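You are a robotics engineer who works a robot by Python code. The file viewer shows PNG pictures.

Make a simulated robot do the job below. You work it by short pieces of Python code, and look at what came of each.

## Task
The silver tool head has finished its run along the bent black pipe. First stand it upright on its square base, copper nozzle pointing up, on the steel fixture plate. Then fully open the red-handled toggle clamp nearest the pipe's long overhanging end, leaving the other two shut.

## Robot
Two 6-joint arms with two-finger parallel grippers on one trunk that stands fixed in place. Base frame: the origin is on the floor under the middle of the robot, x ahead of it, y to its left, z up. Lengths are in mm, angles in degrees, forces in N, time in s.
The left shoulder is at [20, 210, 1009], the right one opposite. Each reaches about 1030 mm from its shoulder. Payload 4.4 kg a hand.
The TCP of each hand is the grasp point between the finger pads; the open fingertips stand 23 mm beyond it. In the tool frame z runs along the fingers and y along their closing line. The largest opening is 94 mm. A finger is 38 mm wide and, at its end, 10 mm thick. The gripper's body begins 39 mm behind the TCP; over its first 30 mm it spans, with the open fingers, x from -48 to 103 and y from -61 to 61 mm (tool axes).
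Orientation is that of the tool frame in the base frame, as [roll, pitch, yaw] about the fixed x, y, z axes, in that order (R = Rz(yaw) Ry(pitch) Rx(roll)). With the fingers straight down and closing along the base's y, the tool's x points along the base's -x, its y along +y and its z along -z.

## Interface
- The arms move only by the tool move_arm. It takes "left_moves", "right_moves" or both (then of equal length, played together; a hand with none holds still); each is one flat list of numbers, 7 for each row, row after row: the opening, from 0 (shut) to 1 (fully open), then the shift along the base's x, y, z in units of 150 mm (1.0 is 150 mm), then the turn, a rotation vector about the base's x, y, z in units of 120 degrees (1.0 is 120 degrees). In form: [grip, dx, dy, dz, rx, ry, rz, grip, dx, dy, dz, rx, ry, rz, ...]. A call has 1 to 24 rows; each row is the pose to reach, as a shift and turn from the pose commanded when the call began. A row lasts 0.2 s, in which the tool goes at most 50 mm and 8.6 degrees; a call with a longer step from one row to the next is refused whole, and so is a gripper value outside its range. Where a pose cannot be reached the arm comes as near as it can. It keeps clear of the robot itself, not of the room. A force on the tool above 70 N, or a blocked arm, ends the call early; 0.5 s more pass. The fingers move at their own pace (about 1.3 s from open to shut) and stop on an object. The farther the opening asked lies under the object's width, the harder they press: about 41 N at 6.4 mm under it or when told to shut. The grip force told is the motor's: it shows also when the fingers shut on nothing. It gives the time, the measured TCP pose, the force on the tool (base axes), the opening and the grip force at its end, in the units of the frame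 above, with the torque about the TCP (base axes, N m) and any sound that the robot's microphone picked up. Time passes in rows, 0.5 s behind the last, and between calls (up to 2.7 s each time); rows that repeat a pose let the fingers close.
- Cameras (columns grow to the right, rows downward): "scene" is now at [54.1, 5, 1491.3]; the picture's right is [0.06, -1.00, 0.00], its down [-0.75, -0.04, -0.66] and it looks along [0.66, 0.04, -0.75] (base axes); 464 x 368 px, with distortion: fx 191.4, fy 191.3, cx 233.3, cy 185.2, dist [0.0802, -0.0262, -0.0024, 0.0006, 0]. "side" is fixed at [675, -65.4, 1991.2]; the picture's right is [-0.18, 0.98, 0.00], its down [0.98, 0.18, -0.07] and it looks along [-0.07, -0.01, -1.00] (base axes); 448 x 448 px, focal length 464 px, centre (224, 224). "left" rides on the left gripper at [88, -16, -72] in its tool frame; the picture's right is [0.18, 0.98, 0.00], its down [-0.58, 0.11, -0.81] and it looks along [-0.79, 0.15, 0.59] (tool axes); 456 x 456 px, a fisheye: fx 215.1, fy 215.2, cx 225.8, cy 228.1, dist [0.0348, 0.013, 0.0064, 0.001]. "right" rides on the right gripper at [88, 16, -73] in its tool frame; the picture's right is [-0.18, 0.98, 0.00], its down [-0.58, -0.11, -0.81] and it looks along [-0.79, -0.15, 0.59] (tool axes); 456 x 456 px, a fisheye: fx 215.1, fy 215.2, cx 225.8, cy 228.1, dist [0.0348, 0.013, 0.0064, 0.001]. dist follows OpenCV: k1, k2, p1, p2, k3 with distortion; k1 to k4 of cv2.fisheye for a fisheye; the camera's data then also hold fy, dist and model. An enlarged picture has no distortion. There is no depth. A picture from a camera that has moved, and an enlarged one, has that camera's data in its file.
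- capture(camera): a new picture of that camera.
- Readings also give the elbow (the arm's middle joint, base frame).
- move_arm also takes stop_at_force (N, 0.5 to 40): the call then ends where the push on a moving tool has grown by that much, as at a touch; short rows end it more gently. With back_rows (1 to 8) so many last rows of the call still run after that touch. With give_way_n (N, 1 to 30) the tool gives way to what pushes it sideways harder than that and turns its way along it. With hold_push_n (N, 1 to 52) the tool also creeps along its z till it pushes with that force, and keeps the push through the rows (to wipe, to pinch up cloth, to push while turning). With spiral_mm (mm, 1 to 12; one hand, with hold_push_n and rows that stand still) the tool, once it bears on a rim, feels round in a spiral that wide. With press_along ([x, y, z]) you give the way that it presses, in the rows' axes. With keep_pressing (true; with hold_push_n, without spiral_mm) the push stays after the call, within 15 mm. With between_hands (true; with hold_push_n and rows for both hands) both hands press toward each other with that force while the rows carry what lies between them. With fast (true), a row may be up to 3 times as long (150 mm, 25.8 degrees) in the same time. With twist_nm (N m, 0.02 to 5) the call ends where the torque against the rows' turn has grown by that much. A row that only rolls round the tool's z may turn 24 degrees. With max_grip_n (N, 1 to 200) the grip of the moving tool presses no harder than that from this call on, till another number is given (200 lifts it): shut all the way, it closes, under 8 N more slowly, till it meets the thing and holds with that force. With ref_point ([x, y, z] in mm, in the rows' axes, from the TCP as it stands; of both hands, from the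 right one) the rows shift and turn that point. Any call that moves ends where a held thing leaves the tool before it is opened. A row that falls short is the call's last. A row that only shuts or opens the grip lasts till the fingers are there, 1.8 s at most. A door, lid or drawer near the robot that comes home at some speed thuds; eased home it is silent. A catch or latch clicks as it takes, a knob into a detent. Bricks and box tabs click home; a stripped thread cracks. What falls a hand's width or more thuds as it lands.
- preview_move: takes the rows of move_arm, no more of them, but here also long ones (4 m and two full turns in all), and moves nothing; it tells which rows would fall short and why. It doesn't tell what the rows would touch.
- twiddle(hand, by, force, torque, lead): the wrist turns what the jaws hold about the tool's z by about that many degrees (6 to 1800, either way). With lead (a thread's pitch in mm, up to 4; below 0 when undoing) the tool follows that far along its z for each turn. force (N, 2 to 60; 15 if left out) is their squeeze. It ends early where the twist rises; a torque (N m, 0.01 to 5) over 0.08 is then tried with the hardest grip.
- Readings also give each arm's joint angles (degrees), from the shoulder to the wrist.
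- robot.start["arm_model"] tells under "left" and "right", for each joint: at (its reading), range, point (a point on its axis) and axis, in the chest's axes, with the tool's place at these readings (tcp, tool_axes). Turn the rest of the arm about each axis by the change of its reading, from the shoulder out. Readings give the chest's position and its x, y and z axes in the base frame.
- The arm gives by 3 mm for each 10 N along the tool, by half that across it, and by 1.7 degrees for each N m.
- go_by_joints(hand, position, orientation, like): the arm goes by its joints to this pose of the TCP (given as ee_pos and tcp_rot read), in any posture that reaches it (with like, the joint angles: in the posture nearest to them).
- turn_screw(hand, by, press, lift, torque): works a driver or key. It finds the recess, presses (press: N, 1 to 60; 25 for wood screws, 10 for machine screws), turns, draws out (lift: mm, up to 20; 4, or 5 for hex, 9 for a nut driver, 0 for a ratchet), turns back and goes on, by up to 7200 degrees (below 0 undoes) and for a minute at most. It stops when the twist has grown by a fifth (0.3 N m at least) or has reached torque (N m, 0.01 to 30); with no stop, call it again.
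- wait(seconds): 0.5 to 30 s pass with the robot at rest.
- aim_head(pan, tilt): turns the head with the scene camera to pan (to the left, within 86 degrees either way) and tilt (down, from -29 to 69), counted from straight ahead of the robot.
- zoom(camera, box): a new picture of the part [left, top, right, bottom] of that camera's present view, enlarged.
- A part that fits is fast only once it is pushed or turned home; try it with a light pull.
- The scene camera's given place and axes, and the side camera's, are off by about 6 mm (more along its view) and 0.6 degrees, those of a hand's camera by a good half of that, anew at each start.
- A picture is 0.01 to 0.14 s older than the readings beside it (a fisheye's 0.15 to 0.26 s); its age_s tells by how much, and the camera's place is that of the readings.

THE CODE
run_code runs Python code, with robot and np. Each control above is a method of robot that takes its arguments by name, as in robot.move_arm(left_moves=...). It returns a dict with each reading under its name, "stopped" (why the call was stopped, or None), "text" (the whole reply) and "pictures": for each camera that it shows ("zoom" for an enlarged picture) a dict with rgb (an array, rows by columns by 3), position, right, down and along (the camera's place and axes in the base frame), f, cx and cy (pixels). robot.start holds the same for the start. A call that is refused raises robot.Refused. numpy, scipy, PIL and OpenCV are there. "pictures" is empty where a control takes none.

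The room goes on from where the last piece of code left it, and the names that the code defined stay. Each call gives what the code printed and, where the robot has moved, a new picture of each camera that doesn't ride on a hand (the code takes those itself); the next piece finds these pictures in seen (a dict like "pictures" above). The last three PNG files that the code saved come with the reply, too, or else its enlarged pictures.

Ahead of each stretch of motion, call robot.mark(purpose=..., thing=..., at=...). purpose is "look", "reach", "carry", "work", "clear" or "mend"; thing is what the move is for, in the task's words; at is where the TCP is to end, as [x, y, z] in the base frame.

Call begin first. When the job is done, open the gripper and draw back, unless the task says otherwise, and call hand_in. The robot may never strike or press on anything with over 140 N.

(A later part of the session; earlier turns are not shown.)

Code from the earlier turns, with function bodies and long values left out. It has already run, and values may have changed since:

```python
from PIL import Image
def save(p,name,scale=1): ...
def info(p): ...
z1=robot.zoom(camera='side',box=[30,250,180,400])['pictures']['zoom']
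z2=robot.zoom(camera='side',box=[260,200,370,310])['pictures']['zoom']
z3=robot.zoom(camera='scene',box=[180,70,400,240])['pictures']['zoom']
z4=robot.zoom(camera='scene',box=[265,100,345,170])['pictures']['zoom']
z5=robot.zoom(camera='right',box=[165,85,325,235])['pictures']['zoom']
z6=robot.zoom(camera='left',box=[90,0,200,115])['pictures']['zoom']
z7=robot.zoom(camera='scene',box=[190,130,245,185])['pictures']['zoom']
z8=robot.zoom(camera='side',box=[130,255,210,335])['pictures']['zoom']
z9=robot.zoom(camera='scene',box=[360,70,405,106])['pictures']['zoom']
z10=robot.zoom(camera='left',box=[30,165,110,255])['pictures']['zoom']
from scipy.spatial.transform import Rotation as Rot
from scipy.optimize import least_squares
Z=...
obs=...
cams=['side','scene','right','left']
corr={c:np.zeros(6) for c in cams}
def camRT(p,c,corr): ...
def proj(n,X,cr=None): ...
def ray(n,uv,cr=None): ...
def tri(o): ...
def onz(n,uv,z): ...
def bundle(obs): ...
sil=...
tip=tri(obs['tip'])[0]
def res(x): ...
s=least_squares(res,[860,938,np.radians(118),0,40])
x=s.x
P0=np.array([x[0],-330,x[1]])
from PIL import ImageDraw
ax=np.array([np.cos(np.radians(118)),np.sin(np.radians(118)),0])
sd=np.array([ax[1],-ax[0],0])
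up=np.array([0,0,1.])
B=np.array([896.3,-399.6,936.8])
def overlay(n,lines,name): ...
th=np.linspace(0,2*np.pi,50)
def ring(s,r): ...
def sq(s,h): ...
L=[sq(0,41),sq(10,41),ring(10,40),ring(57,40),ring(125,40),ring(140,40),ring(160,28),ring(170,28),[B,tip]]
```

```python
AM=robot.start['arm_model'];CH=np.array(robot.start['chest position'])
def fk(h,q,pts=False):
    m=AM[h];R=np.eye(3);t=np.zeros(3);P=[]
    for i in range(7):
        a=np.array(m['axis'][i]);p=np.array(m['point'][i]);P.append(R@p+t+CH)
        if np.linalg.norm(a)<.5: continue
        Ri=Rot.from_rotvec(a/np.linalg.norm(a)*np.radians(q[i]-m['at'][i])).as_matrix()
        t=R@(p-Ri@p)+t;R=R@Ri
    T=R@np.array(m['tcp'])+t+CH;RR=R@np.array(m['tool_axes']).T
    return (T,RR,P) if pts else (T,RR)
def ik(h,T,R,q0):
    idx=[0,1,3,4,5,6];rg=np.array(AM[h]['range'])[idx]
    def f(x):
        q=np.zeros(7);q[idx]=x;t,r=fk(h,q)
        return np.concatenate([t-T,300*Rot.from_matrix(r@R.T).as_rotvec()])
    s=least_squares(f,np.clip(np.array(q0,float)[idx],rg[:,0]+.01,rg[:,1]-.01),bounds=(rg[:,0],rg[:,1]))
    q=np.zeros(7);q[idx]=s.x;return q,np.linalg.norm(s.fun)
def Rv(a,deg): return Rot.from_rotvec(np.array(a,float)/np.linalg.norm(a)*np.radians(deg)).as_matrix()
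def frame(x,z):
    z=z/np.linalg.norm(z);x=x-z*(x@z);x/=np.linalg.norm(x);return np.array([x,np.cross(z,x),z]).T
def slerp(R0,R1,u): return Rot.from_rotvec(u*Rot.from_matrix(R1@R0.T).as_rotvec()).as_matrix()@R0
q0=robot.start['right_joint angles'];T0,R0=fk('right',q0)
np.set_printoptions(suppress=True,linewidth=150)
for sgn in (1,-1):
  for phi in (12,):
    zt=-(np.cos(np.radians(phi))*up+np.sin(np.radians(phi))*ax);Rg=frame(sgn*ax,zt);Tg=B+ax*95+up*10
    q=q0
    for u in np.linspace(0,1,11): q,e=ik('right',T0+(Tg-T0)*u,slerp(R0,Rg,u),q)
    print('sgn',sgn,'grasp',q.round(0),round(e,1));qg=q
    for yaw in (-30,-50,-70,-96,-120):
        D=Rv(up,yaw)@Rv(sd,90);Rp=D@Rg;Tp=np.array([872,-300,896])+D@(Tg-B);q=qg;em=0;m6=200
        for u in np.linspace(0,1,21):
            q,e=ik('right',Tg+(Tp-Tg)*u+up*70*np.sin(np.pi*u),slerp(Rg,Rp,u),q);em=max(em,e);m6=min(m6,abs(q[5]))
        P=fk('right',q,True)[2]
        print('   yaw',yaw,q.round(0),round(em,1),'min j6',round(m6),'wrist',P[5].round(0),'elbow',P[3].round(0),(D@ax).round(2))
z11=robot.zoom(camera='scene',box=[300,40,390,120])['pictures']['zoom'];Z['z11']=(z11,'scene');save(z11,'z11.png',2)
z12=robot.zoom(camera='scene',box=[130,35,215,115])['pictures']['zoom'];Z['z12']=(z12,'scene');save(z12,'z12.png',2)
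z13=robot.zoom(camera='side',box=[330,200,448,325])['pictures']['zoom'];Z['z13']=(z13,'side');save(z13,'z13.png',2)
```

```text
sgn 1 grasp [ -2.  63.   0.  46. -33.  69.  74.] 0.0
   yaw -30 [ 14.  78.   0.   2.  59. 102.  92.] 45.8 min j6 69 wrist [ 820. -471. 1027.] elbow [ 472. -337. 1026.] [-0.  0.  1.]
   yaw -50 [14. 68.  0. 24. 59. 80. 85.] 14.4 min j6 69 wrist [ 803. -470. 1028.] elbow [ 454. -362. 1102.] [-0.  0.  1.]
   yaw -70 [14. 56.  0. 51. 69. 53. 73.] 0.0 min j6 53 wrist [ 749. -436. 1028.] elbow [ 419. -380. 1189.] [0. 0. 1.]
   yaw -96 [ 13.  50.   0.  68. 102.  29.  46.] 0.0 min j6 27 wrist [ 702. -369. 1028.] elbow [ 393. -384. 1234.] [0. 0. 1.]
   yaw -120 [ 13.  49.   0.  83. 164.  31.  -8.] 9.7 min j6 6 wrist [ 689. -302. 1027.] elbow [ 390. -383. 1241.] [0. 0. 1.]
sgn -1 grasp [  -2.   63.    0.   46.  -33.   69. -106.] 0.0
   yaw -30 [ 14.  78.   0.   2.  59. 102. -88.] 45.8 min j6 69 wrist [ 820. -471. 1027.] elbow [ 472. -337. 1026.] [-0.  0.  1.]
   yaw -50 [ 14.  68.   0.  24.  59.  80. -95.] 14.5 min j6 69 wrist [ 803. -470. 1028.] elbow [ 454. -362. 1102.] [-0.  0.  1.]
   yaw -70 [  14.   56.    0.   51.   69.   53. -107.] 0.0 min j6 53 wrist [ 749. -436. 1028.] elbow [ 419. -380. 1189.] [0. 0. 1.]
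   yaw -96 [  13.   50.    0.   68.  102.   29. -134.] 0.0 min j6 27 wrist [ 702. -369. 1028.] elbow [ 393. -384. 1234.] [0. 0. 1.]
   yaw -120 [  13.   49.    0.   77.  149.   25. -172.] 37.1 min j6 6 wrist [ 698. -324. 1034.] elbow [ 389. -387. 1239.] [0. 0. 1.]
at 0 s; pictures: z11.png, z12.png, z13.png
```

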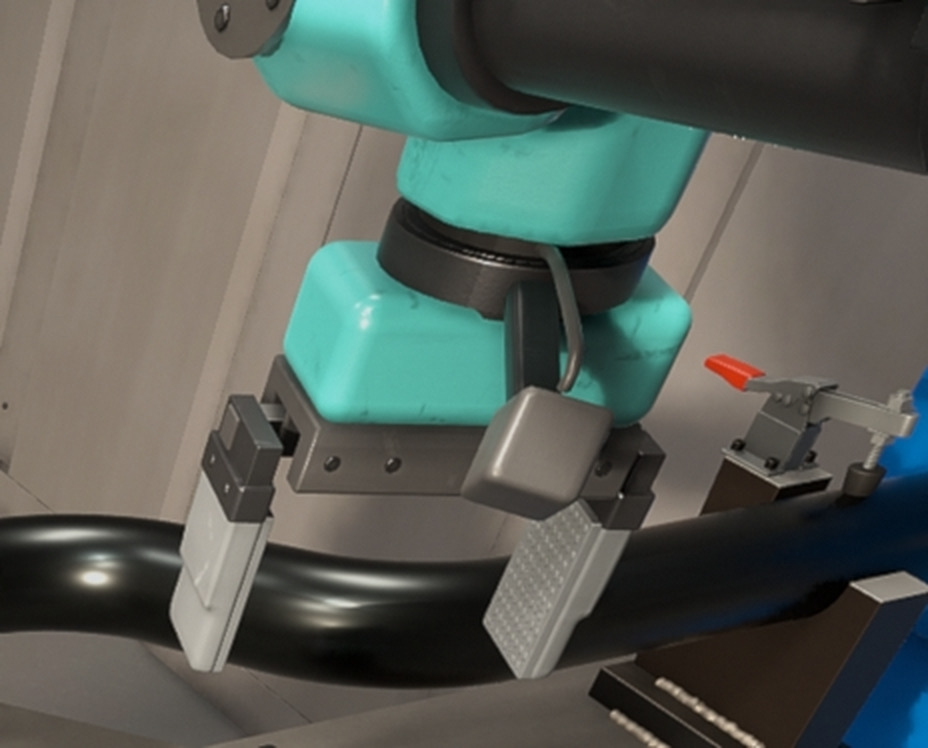

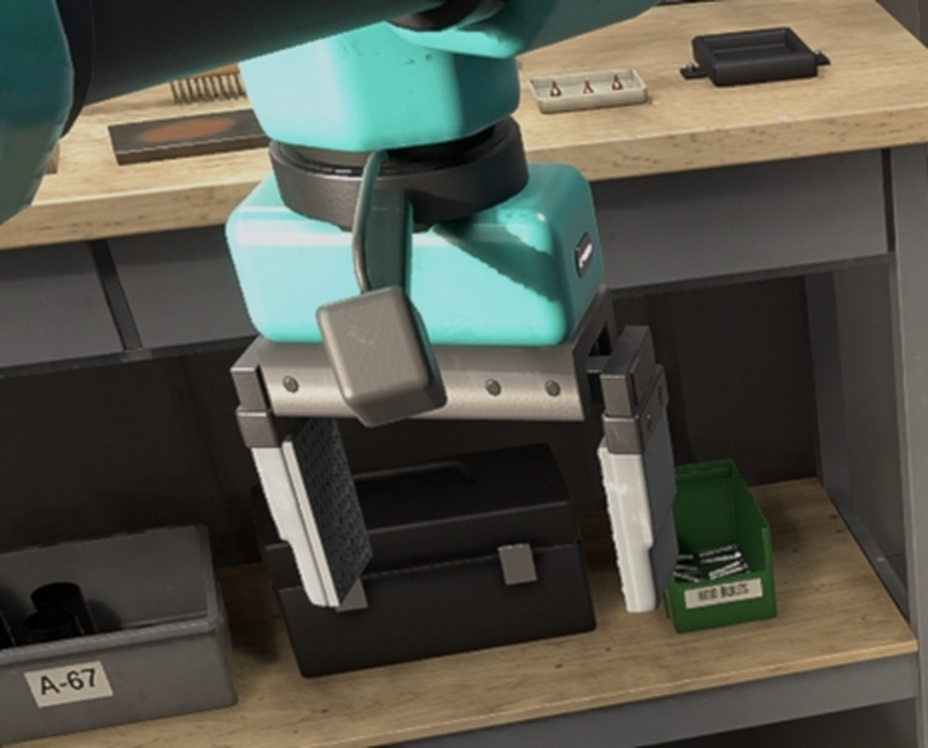

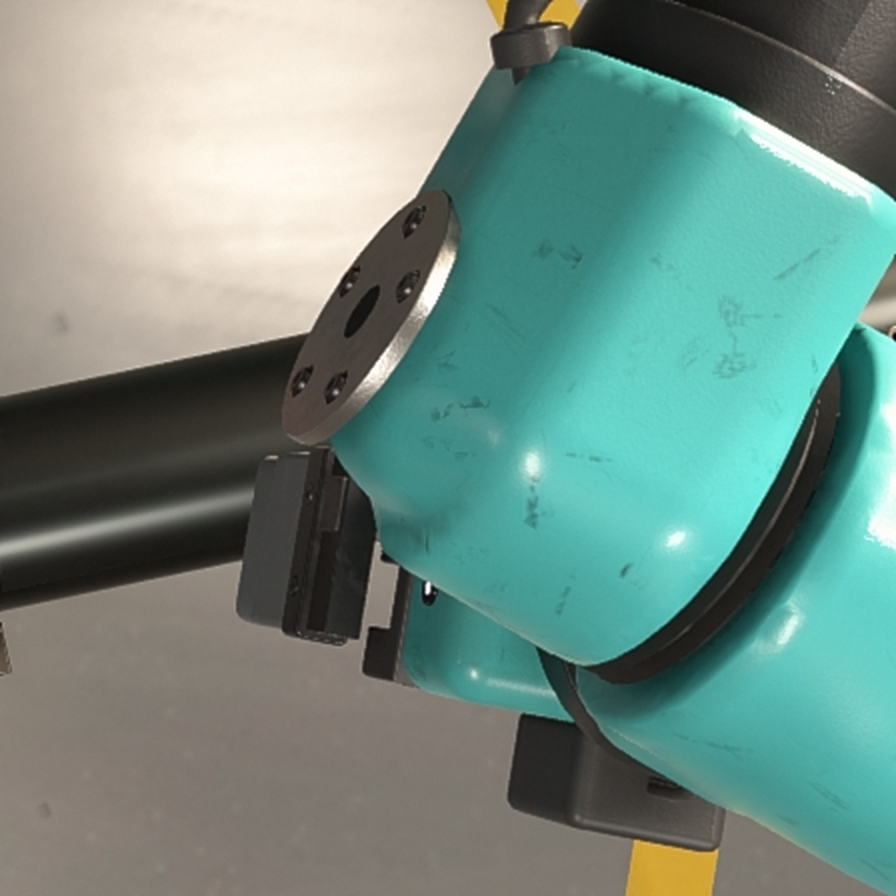

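```python
def Rof(r): return Rot.from_euler('xyz',r,degrees=True).as_matrix()
cmd={h:(np.array(robot.start[h+'_ee_pos']),Rof(robot.start[h+'_tcp_rot'])) for h in('left','right')}
def rows(h,poses):
    T,R=cmd[h];o=[]
    for g,t,r in poses: o+=[float(g)]+list((t-T)/150)+list(np.degrees(Rot.from_matrix(r@R.T).as_rotvec())/120)
    return [float(v) for v in o]
def show(r,h):
    print({k:v for k,v in r.items() if (k.startswith(h) or k in('stopped','time') or 'sound' in k)})
def go(h,poses,**kw):
    global last
    r=robot.move_arm(**{h+'_moves':rows(h,poses)},**kw);last=r
    if r['stopped'] or 'give_way_n' in kw or 'hold_push_n' in kw: cmd[h]=(np.array(r[h+'_ee_pos']),Rof(r[h+'_tcp_rot']))
    else: cmd[h]=(poses[-1][1].copy(),poses[-1][2].copy())
    show(r,h);return r
def prev(h,poses): print(robot.preview_move(**{h+'_moves':rows(h,poses)})['text'])
def ease(u): return 0.35*u+0.65*(3*u*u-2*u**3)
def bez(P,u):
    P=[np.array(p,float) for p in P]
    while len(P)>1:P=[a+(b-a)*u for a,b in zip(P[:-1],P[1:])]
    return P[0]
phi=10
zt=-(np.cos(np.radians(phi))*up+np.sin(np.radians(phi))*ax);Rg=frame(ax,zt);Tg=B+ax*90+up*11
Tpre=Tg-zt*65
Ts,Rs=cmd['right'];N=12
path=[(1,bez([Ts,Tpre-zt*110,Tpre],ease(i/N)),slerp(Rs,Rg,ease(i/N))) for i in range(1,N+1)]
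prev('right',path+[(1,Tg,Rg)])
robot.mark(purpose='reach',thing='silver tool head',at=Tg.round(1).tolist())
r=go('right',path)
pr=robot.capture(camera='right')['pictures']['right'];save(pr,'r.png',2)
z14=robot.zoom(camera='right',box=[90,20,350,280])['pictures']['zoom'];Z['z14']=(z14,'right');overlay('z14',L,'o14.png')
```

```text
every row is in reach
{'stopped': None, 'time': 2.9, 'right_ee_pos': [847.3, -308.7, 1013.3], 'right_tcp_rot': [-179.9, 10.1, 118.1], 'right_force': [0.3, 0.4, 0.1], 'right_wrist_torque': [-0.01, 0.01, 0.0], 'right_gripper_width': 94.0, 'right_finger_force': 0.1, 'right_joint angles': [-3.8, 62.2, 0.0, 37.7, -29.9, 78.5, 70.6], 'right_elbow': [450.9, -245.9, 1188.5], "right joints allow a turn about the tool's z of": [100.0, -240.0]}
at 3 s; pictures: scene, side, r.png, o14.png
```

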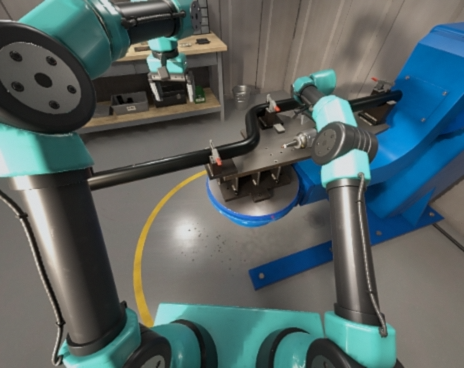

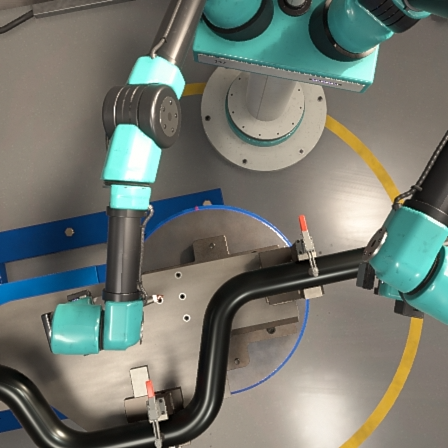

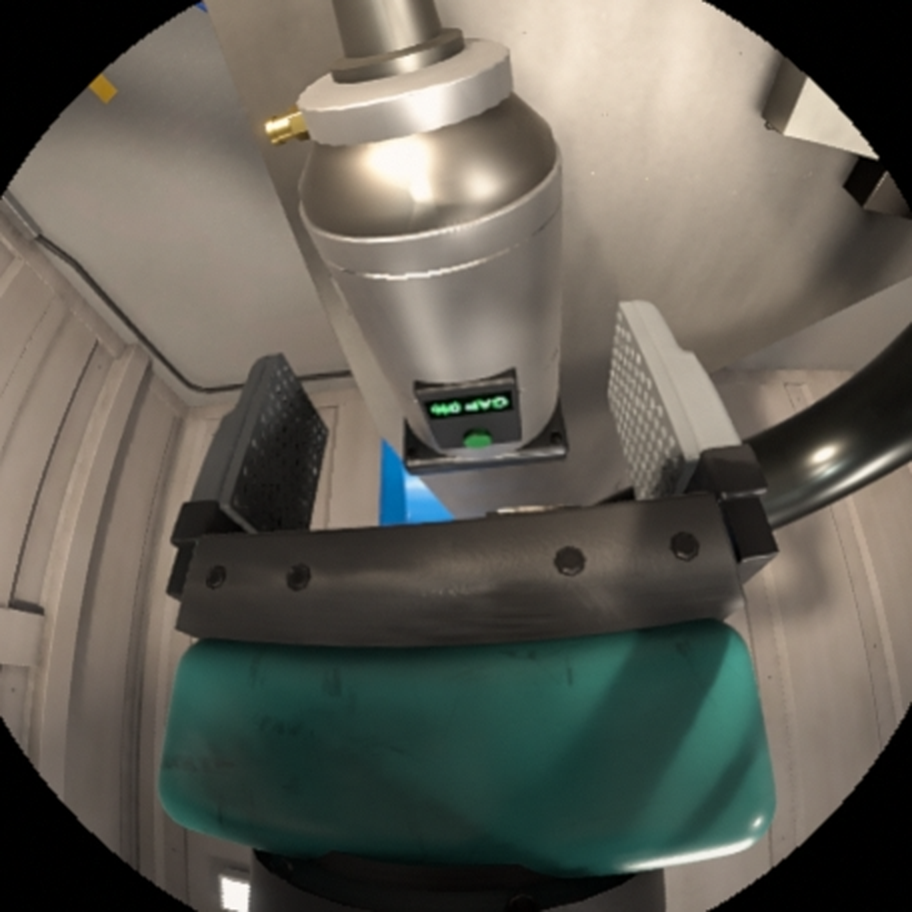

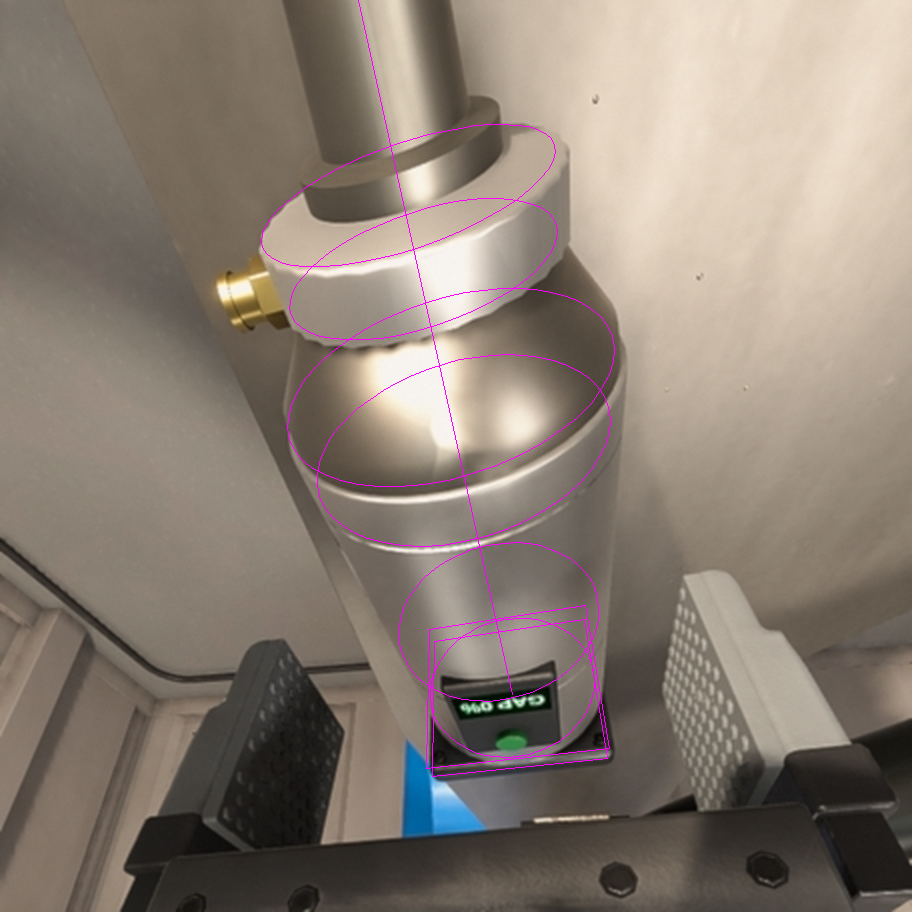

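```python
obs['btn']['z14']=(512,744)
obs['brass']={'z1':(526,243),'z5':(391,466),'z4':(452,496),'z6':(241,654),'z14':(229,302)}
bundle(obs)
tip=tri(obs['tip'])[0]
sil+=[('z14',(624,420)),('z14',(608,640)),('z14',(318,508)),('z14',(398,660))]
s=least_squares(res,[860,938,np.radians(118),0,40]);print(s.x,np.degrees(s.x[2:4]),np.round(s.fun,1))
P0=np.array([s.x[0],-330,s.x[1]]);print((P0-B)@sd,(P0-B)@up)
# finger tips in tool frame
Tm,Rm=np.array(last['right_ee_pos']),Rof(last['right_tcp_rot'])
for uv in [(284,641),(686,575)]:
    t,d=ray('z14',uv);t=(t-Tm)@Rm;d=d@Rm;print(t+d*(23-t[2])/d[2])
for uv in [(182,853),(800,802)]:
    t,d=ray('z14',uv);t=(t-Tm)@Rm;d=d@Rm;print(t+d*(-39-t[2])/d[2])
print(Tm-cmd['right'][0])
```

```text
side [ 0.51 -0.21  5.93  0.21  0.43 -0.23]
scene [ -2.81  -3.48 -12.41  -0.38   0.2    0.41]
right [-1.29  2.07  1.96 -0.41  0.2  -0.05]
left [-1.82 -2.15  1.36 -0.12 -0.18 -0.08]
H1 [ 727.3 -155.1  896.4] [0.2, 0.3, 0.2, 0.5]
H2 [ 773.7 -136.1  897.3] [0.2, 0.2, 0.2, 0.4]
H3 [ 820.7 -116.8  897.4] [0.2, 0.0, 0.2]
H4 [ 792.3 -186.3  897. ] [0.4, 0.2, 0.6, 1.0]
H5 [ 811.9 -241.4  897.3] [0.0, 0.0]
tip [ 777.  -175.6  939.1] [0.8, 0.2, 1.2, 1.9]
btn [ 877.4 -364.1  986.4] [0.3, 0.1, 0.2, 0.4, 0.5]
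b1 [ 955.4 -220.   915.4] [0.2, 0.4, 0.4, 0.1]
b2 [ 941.3 -185.1  915.4] [0.5, 0.4, 0.1, 0.2]
scr [ 659.4  126.4 1053.7] [0.6, 0.5, 0.7]
bolt1 [ 594.9  114.  1004.8] [0.3, 0.3]
bolt2 [ 618.   122.9 1004.5] [0.0, 0.0]
redA [ 581.    99.4 1032.2] [0.7, 0.4, 0.7]
redB [ 584.8   89.5 1031.1] [0.7, 0.4, 0.7]
capA [ 618.   115.9 1043.6] [0.9, 0.7, 1.3]
capB [ 623.1  103.7 1043.3] [0.8, 0.3, 0.9]
brass [ 783.7 -276.8  939.4] [0.3, 0.6, 0.1, 0.5, 0.2]
[858.83845953 939.18052369   2.06142464  -0.00158178  40.97108097] [118.11093167  -0.09062955] [-0.1 -0.1 -0.1 -0.2 -0.3 -1.6 -0.7 -0.1 -1.7 -1.1  0.2  0.7  0.7  0.7  1.6  0.7  1.5 -0.2 -0.1  0.6]
-0.40135621521694287 2.380523691687131
[ 14.38065535 -49.33624481  23.        ]
[15.27333397 49.22092914 23.        ]
[ 21.299435   -47.70123228 -39.        ]
[ 20.23460863  48.61362529 -39.        ]
[-1.44857206  1.46877101  1.48749605]
at 3 s; pictures: none, as the robot has not moved
```

```python
B=B+np.array([0.8,-0.9,1.9])
Tg=B+ax*89+up*11+sd*0.5
Ts,Rs=cmd['right'];N=5
path=[(1,Ts+(Tg-Ts)*ease(i/N),Rg) for i in range(1,N+1)]
robot.mark(purpose='reach',thing='silver tool head',at=Tg.round(1).tolist())
r=go('right',path)
if not r['stopped'] and np.linalg.norm(r['right_force'])<6:
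    r=go('right',[(0,Tg,Rg)])
z15=robot.zoom(camera='right',box=[60,0,390,300])['pictures']['zoom'];Z['z15']=(z15,'right');save(z15,'z15.png',2)
pr1=robot.capture(camera='right')['pictures']['right'];save(pr1,'r.png',2)
```

```text
{'stopped': None, 'time': 4.3, 'right_ee_pos': [855.3, -323.5, 949.4], 'right_tcp_rot': [-179.8, 10.1, 118.1], 'right_force': [1.2, 0.0, 0.1], 'right_wrist_torque': [0.0, 0.0, 0.01], 'right_gripper_width': 94.0, 'right_finger_force': 0.1, 'right_joint angles': [-1.4, 65.4, 0.0, 39.3, -30.4, 73.3, 70.9], 'right_elbow': [462.4, -254.0, 1158.3], "right joints allow a turn about the tool's z of": [100.0, -240.0]}
{'stopped': None, 'time': 5.8, 'right_ee_pos': [855.2, -323.2, 949.1], 'right_tcp_rot': [-179.7, 10.1, 118.1], 'right_force': [-1.8, 1.1, 1.0], 'right_mean force': [-1.25, 0.01, 0.2], 'right_wrist_torque': [-0.1, 0.44, 0.02], 'right_gripper_width': 82.5, 'right_finger_force': 41.2, 'right_joint angles': [-1.5, 65.4, 0.0, 39.4, -30.5, 73.3, 71.0], 'right_elbow': [462.4, -254.0, 1158.3], "right joints allow a turn about the tool's z of": [100.0, -240.0]}
at 6 s; pictures: scene, side, z15.png, r.png
```

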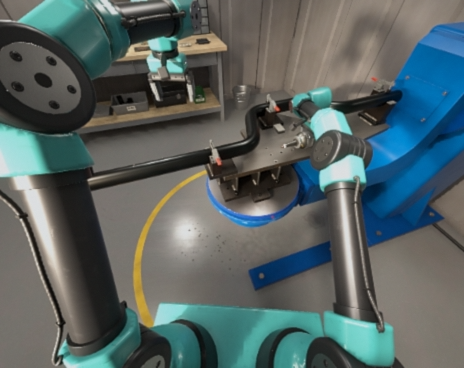

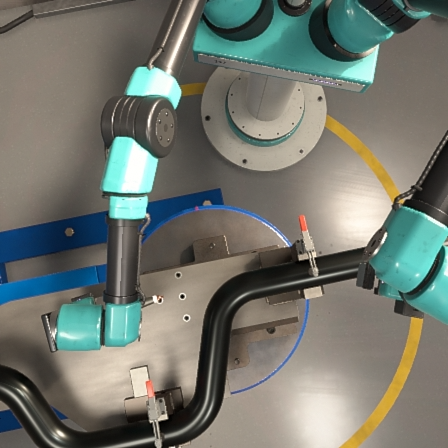

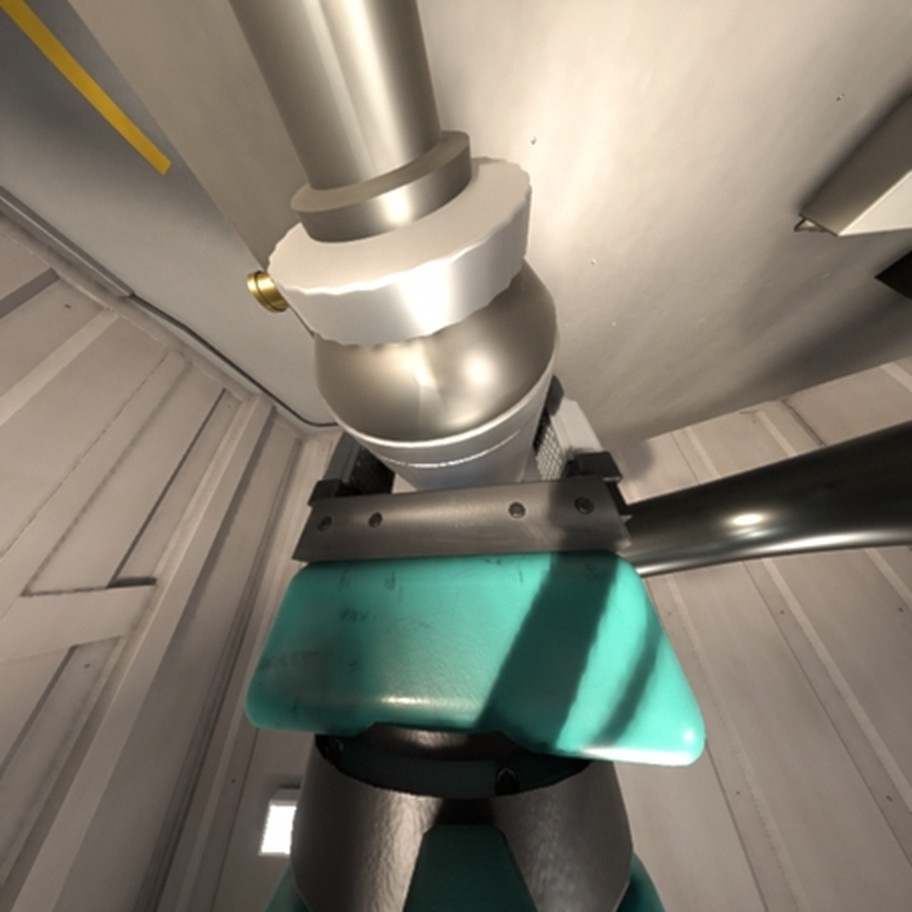

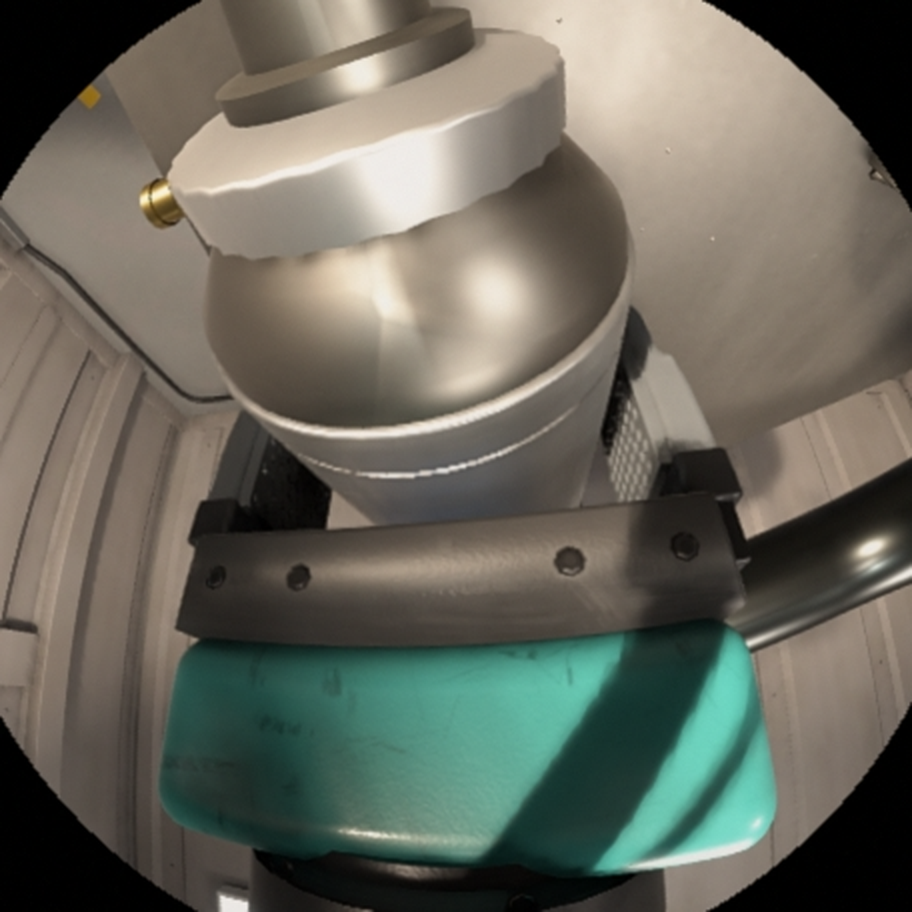

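```python
PZ=897.0
D=Rv(up,-78)@Rv(sd,90);Rp=D@Rg;Bp=np.array([870,-305,PZ]);Tp=Bp+D@(Tg-B)
Tl=Tg+up*40
N=20
def carry(Tl,Tend,Rend,N=20):
    return [(0,bez([Tl,Tl+up*55,Tend+up*25,Tend],ease(i/N)),slerp(Rg,Rend,ease(i/N))) for i in range(1,N+1)]
path=carry(Tl,Tp+up*18,Rp)
corners=np.array(sq(0,42)[:4]);q=last['right_joint angles']
for g,t,R in path:
    c=(corners-Tg)@(R@Rg.T).T+t;q,e=ik('right',t,R,q);print(t.round(0),'clear',round(c[:,2].min()-PZ),q.round(0),round(e,1),fk('right',q,True)[2][5].round(0))
lift=[(0,Tg+up*40*ease(i/4),Rg) for i in range(1,5)]
prev('right',lift+path)
robot.mark(purpose='carry',thing='silver tool head',at=Tp.round(1).tolist())
r=go('right',lift)
pr2=robot.capture(camera='right')['pictures']['right'];save(pr2,'r.png',2)
```

```text
[ 856. -322.  993.] clear 40 [ -2.  65.   0.  33. -28.  79.  69.] 0.0 [ 841. -301. 1168.]
[ 856. -322.  998.] clear 40 [ -2.  65.   0.  31. -25.  80.  70.] 0.0 [ 840. -309. 1174.]
[ 856. -321. 1003.] clear 39 [ -1.  65.   0.  29. -21.  81.  71.] 0.0 [ 838. -319. 1179.]
[ 856. -321. 1009.] clear 38 [ -1.  65.   0.  28. -17.  81.  72.] 0.0 [ 835. -331. 1184.]
[ 856. -321. 1014.] clear 36 [ -0.  64.   0.  27. -12.  81.  74.] 0.0 [ 832. -344. 1187.]
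[ 857. -320. 1018.] clear 34 [ 1. 63.  0. 27. -7. 80. 76.] 0.0 [ 827. -358. 1189.]
[ 857. -320. 1022.] clear 31 [ 2. 62.  0. 28. -2. 78. 79.] 0.0 [ 821. -372. 1187.]
[ 858. -319. 1025.] clear 28 [ 3. 60.  0. 31.  3. 75. 81.] 0.0 [ 815. -386. 1183.]
[ 858. -318. 1026.] clear 25 [ 4. 59.  0. 34.  9. 71. 83.] 0.0 [ 807. -398. 1176.]
[ 859. -317. 1027.] clear 21 [ 5. 57.  0. 37. 15. 68. 84.] 0.0 [ 799. -409. 1166.]
[ 859. -316. 1026.] clear 19 [ 6. 56.  0. 40. 22. 64. 84.] 0.0 [ 790. -418. 1153.]
[ 860. -315. 1025.] clear 17 [ 7. 55.  0. 43. 29. 60. 84.] 0.0 [ 780. -425. 1139.]
[ 861. -315. 1023.] clear 15 [ 8. 54.  0. 45. 36. 56. 83.] 0.0 [ 771. -429. 1123.]
[ 861. -314. 1020.] clear 14 [ 9. 53.  0. 48. 43. 53. 81.] 0.0 [ 763. -432. 1107.]
[ 861. -313. 1017.] clear 14 [10. 53.  0. 50. 50. 51. 79.] 0.0 [ 754. -433. 1091.]
[ 862. -313. 1014.] clear 15 [11. 53.  0. 52. 57. 49. 76.] 0.0 [ 747. -432. 1076.]
[ 862. -313. 1011.] clear 15 [12. 52.  0. 54. 64. 47. 73.] 0.0 [ 741. -431. 1063.]
[ 862. -313. 1008.] clear 16 [13. 52.  0. 56. 70. 47. 70.] 0.0 [ 735. -429. 1051.]
[ 862. -312. 1006.] clear 17 [14. 52.  0. 57. 75. 46. 68.] 0.0 [ 731. -426. 1041.]
[ 862. -312. 1004.] clear 18 [14. 53.  0. 58. 78. 46. 66.] 0.0 [ 728. -424. 1035.]
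every row is in reach
{'stopped': None, 'time': 7.2, 'right_ee_pos': [855.6, -320.8, 991.4], 'right_tcp_rot': [-179.8, 9.8, 118.1], 'right_force': [0.1, -0.8, -18.3], 'right_wrist_torque': [0.08, 0.06, 0.01], 'right_gripper_width': 82.5, 'right_finger_force': 41.4, 'right_joint angles': [-2.5, 65.6, 0.0, 33.0, -29.5, 79.2, 68.6], 'right_elbow': [462.5, -246.9, 1163.2], "right joints allow a turn about the tool's z of": [100.0, -240.0]}
at 7 s; pictures: scene, side, r.png
```

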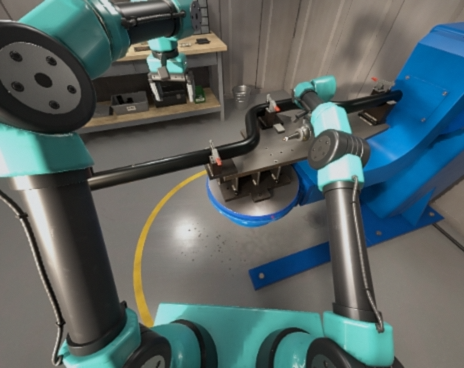

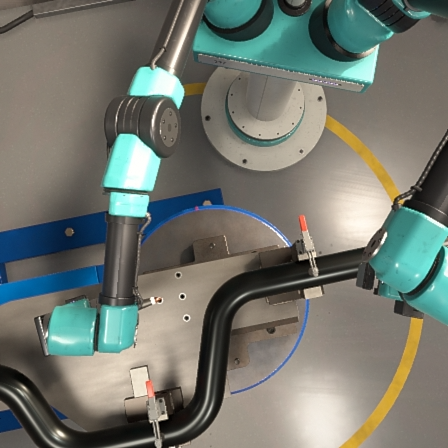

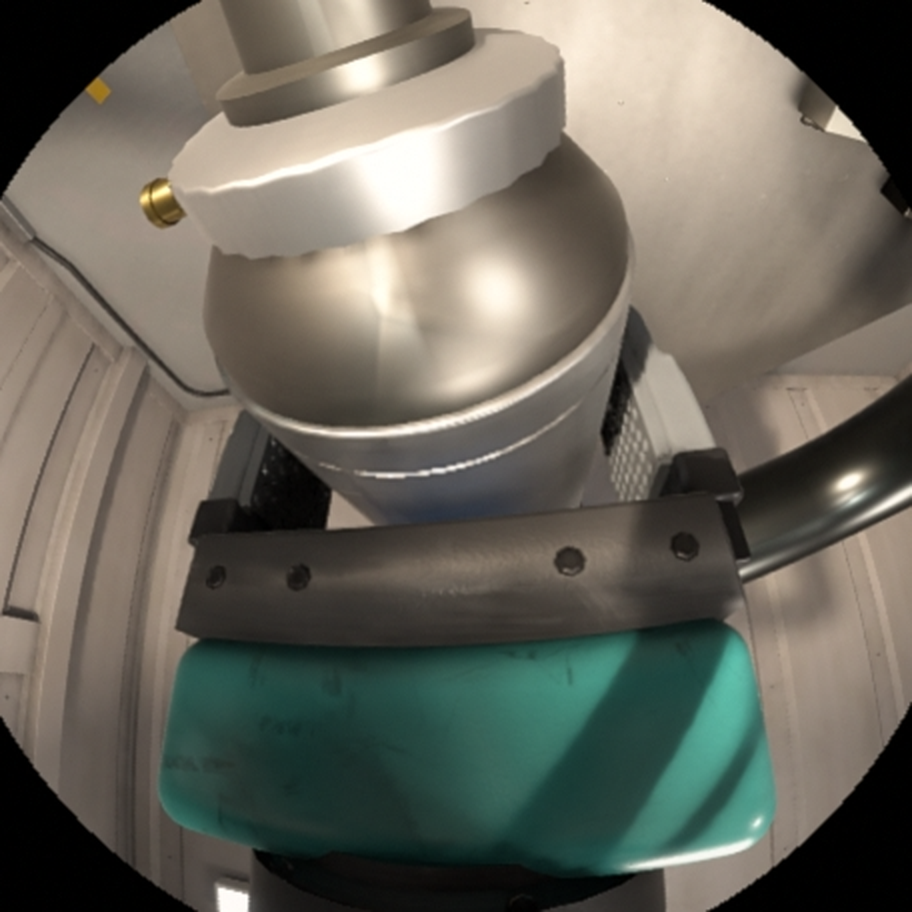

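```python
Tend=Tp+up*16;N=20
path=[(0,bez([Tl,Tl+up*55,Tend+up*45,Tend],ease(i/N)),slerp(Rg,Rp,ease(i/N))) for i in range(1,N+1)]
robot.mark(purpose='carry',thing='silver tool head',at=Tp.round(1).tolist())
r=go('right',path)
pr3=robot.capture(camera='right')['pictures']['right'];save(pr3,'r.png',2)
Tm,Rm=np.array(last['right_ee_pos']),Rof(last['right_tcp_rot'])
Tg_m,Rg_m=np.array([855.2,-323.2,949.1]),Rof([-179.7,10.1,118.1])
L=[sq(0,42),sq(10,42),ring(10,41.5),ring(57,41.5),ring(125,41.5),ring(140,41.5),ring(160,29),ring(170,29),[B,B+ax*256]]
L2=[(np.array(l)-Tg_m)@(Rm@Rg_m.T).T+Tm for l in L]
print('axis',Rm@Rg_m.T@ax,L2[-1])
z16=robot.zoom(camera='scene',box=[265,75,355,165])['pictures']['zoom'];Z['z16']=(z16,'scene');overlay('z16',L2,'o16.png')
z17=robot.zoom(camera='side',box=[30,250,180,400])['pictures']['zoom'];Z['z17']=(z17,'side');overlay('z17',L2,'o17.png')
```

```text
{'stopped': None, 'time': 11.5, 'right_ee_pos': [861.9, -312.1, 1001.4], 'right_tcp_rot': [179.2, -79.5, 40.6], 'right_force': [0.4, 0.3, -19.6], 'right_wrist_torque': [-0.16, 0.19, -0.01], 'right_gripper_width': 82.5, 'right_finger_force': 40.5, 'right_joint angles': [14.1, 52.5, 0.0, 57.8, 77.5, 45.5, 66.7], 'right_elbow': [406.2, -382.2, 1216.6], "right joints allow a turn about the tool's z of": [100.0, -240.0]}
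axis [0.00424449 0.00577368 0.99997432] [[ 869.99837587 -306.53432726  913.40852544]
 [ 871.08496602 -305.05626597 1169.40195242]]
at 11 s; pictures: scene, side, r.png, o16.png, o17.png
```

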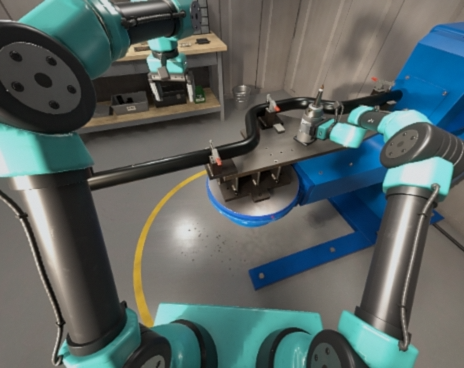

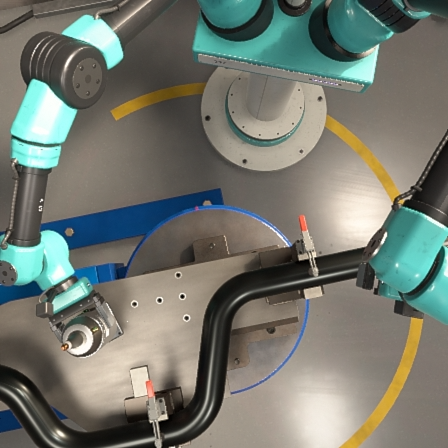

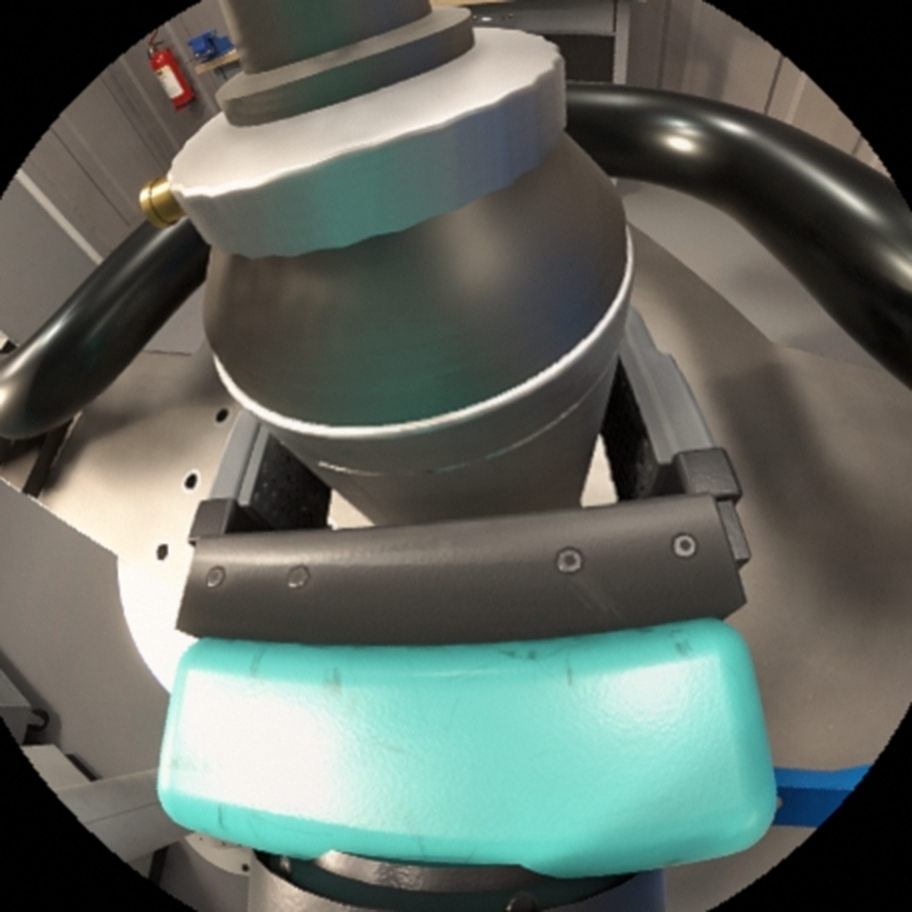

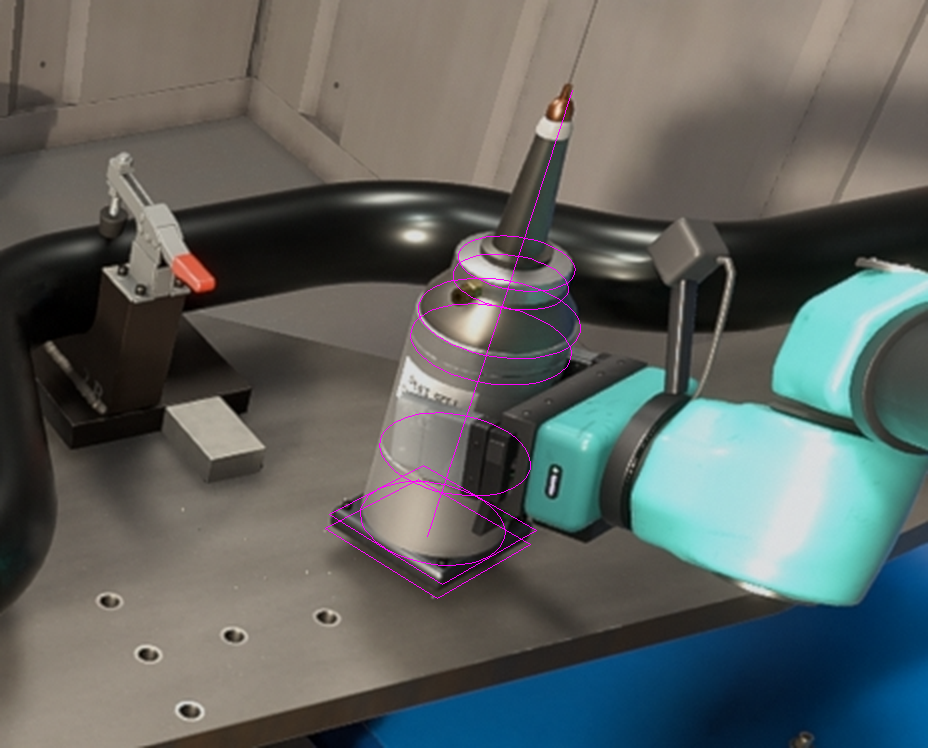

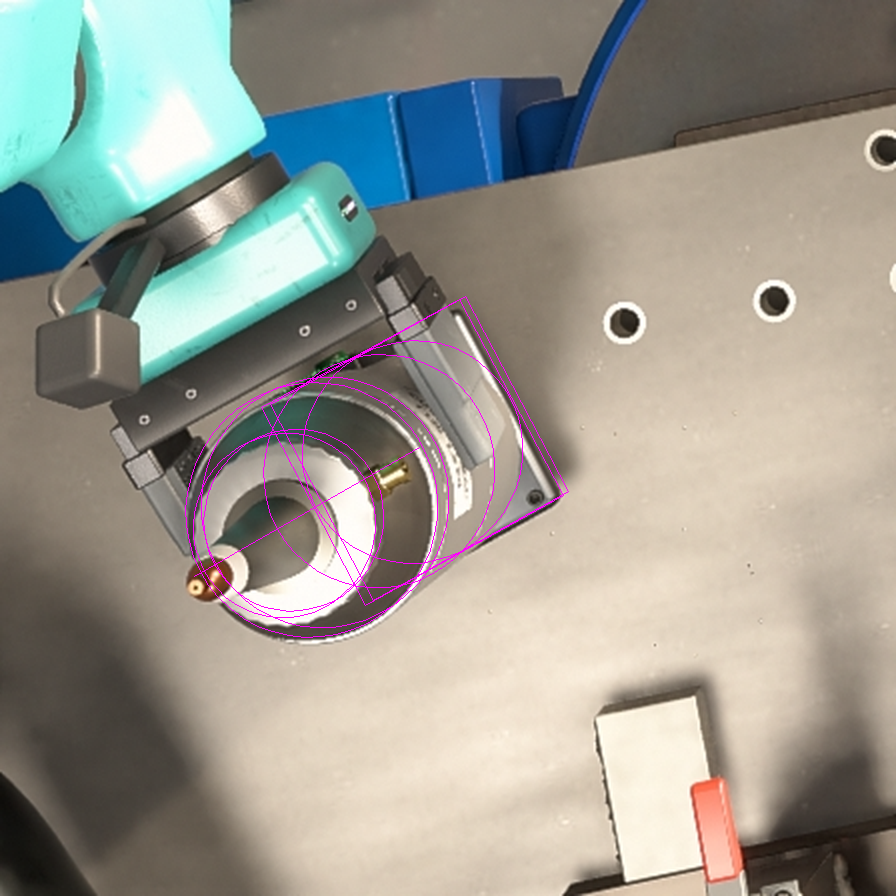

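```python
Ts,Rs=cmd['right']
robot.mark(purpose='carry',thing='silver tool head',at=Tp.round(1).tolist())
path=[(0,Ts-up*d,Rs) for d in (4,8,11,13,15,16.5,18,19.5,21,22.5,24)]
r=go('right',path,stop_at_force=14)
print(r['text'])
```

```text
{'stopped': "stopped in row 11 (right hand): the force on the tool changed by as much as was asked; the commanded pose now lies on the row's line, as far along as the tool got", 'time': 14.2, 'right_ee_pos': [861.5, -312.4, 984.2], 'right_tcp_rot': [-179.9, -80.2, 39.8], 'right_force': [-1.4, -0.7, -13.5], 'right_wrist_torque': [0.05, 0.02, 0.1], 'right_gripper_width': 82.5, 'right_finger_force': 40.9, 'right_joint angles': [14.7, 53.8, 0.0, 57.7, 79.4, 46.3, 64.4], 'right_elbow': [408.8, -390.9, 1200.4], "right joints allow a turn about the tool's z of": [100.0, -230.0]}
time: 14.2
left_ee_pos: [654.9, 223.1, 1234.8]
left_tcp_rot: [-180.0, 0.0, 180.0]
left_force: [-0.6, 0.1, -0.5]
left_wrist_torque: [0.02, 0.0, -0.02]
left_gripper_width: 94.0
left_finger_force: 0.1
left_joint angles: [-17.2, 29.7, 0.0, 70.6, -19.2, 86.1, 19.6]
left_elbow: [275.2, 266.5, 1397.6]
right_ee_pos: [861.5, -312.4, 984.2]
right_tcp_rot: [-179.9, -80.2, 39.8]
right_force: [-1.4, -0.7, -13.5]
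right_wrist_torque: [0.05, 0.02, 0.1]
right_gripper_width: 82.5
right_finger_force: 40.9
right_joint angles: [14.7, 53.8, 0.0, 57.7, 79.4, 46.3, 64.4]
right_elbow: [408.8, -390.9, 1200.4]
right joints allow a turn about the tool's z of: [100.0, -230.0]
chest position: [0.6, 0.3, 1009.3]
chest axes: [[1.0, 0.0, -0.0002], [0.0, 1.0, 0.0001], [0.0002, -0.0001, 1.0]]
head pan, tilt: [3.4, 48.8]
stopped in row 11 (right hand): the force on the tool changed by as much as was asked; the commanded pose now lies on the row's line, as far along as the tool got
at 14 s; pictures: scene, side
```

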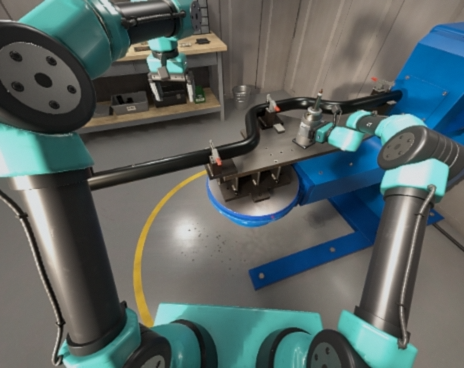

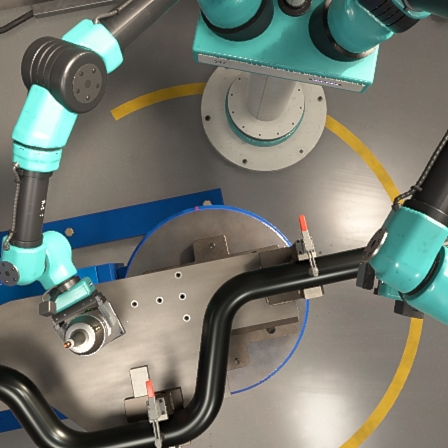

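```python
Ts,Rs=cmd['right']
T1=Ts-up*1.5;Tb=Ts-Rs[:,2]*125+up*15
robot.mark(purpose='clear',thing='silver tool head',at=Tb.round(1).tolist())
back=[(1,T1+(Tb-T1)*ease(i/7),Rs) for i in range(1,8)]
prev('right',back)
r=go('right',[(0,T1,Rs),(1,T1,Rs)])
if r['right_gripper_width']>92 and not r['stopped']:
    r=go('right',back)
z18=robot.zoom(camera='scene',box=[265,75,355,165])['pictures']['zoom'];Z['z18']=(z18,'scene');save(z18,'z18.png',2)
z19=robot.zoom(camera='side',box=[30,250,180,400])['pictures']['zoom'];Z['z19']=(z19,'side');save(z19,'z19.png',2)
pr4=robot.capture(camera='right')['pictures']['right'];save(pr4,'r.png',2)
```

```text
every row is in reach
{'stopped': None, 'time': 15.0, 'right_ee_pos': [863.3, -312.0, 983.6], 'right_tcp_rot': [180.0, -80.2, 39.9], 'right_force': [0.7, -1.1, 0.5], 'right_wrist_torque': [0.0, -0.02, 0.03], 'right_gripper_width': 94.2, 'right_finger_force': 0.1, 'right_joint angles': [14.7, 54.0, 0.0, 57.7, 79.6, 46.2, 64.1], 'right_elbow': [408.3, -387.6, 1202.2], "right joints allow a turn about the tool's z of": [100.0, -230.0]}
{'stopped': None, 'time': 16.9, 'right_ee_pos': [766.2, -390.0, 1022.2], 'right_tcp_rot': [-179.9, -80.1, 39.8], 'right_force': [0.3, 0.2, -0.6], 'right_wrist_torque': [0.03, -0.02, -0.01], 'right_gripper_width': 94.2, 'right_finger_force': 0.1, 'right_joint angles': [22.0, 41.6, 0.0, 72.9, 80.1, 52.3, 59.0], 'right_elbow': [340.1, -439.0, 1267.9], "right joints allow a turn about the tool's z of": [110.0, -230.0]}
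at 17 s; pictures: scene, side, z18.png, z19.png, r.png
```

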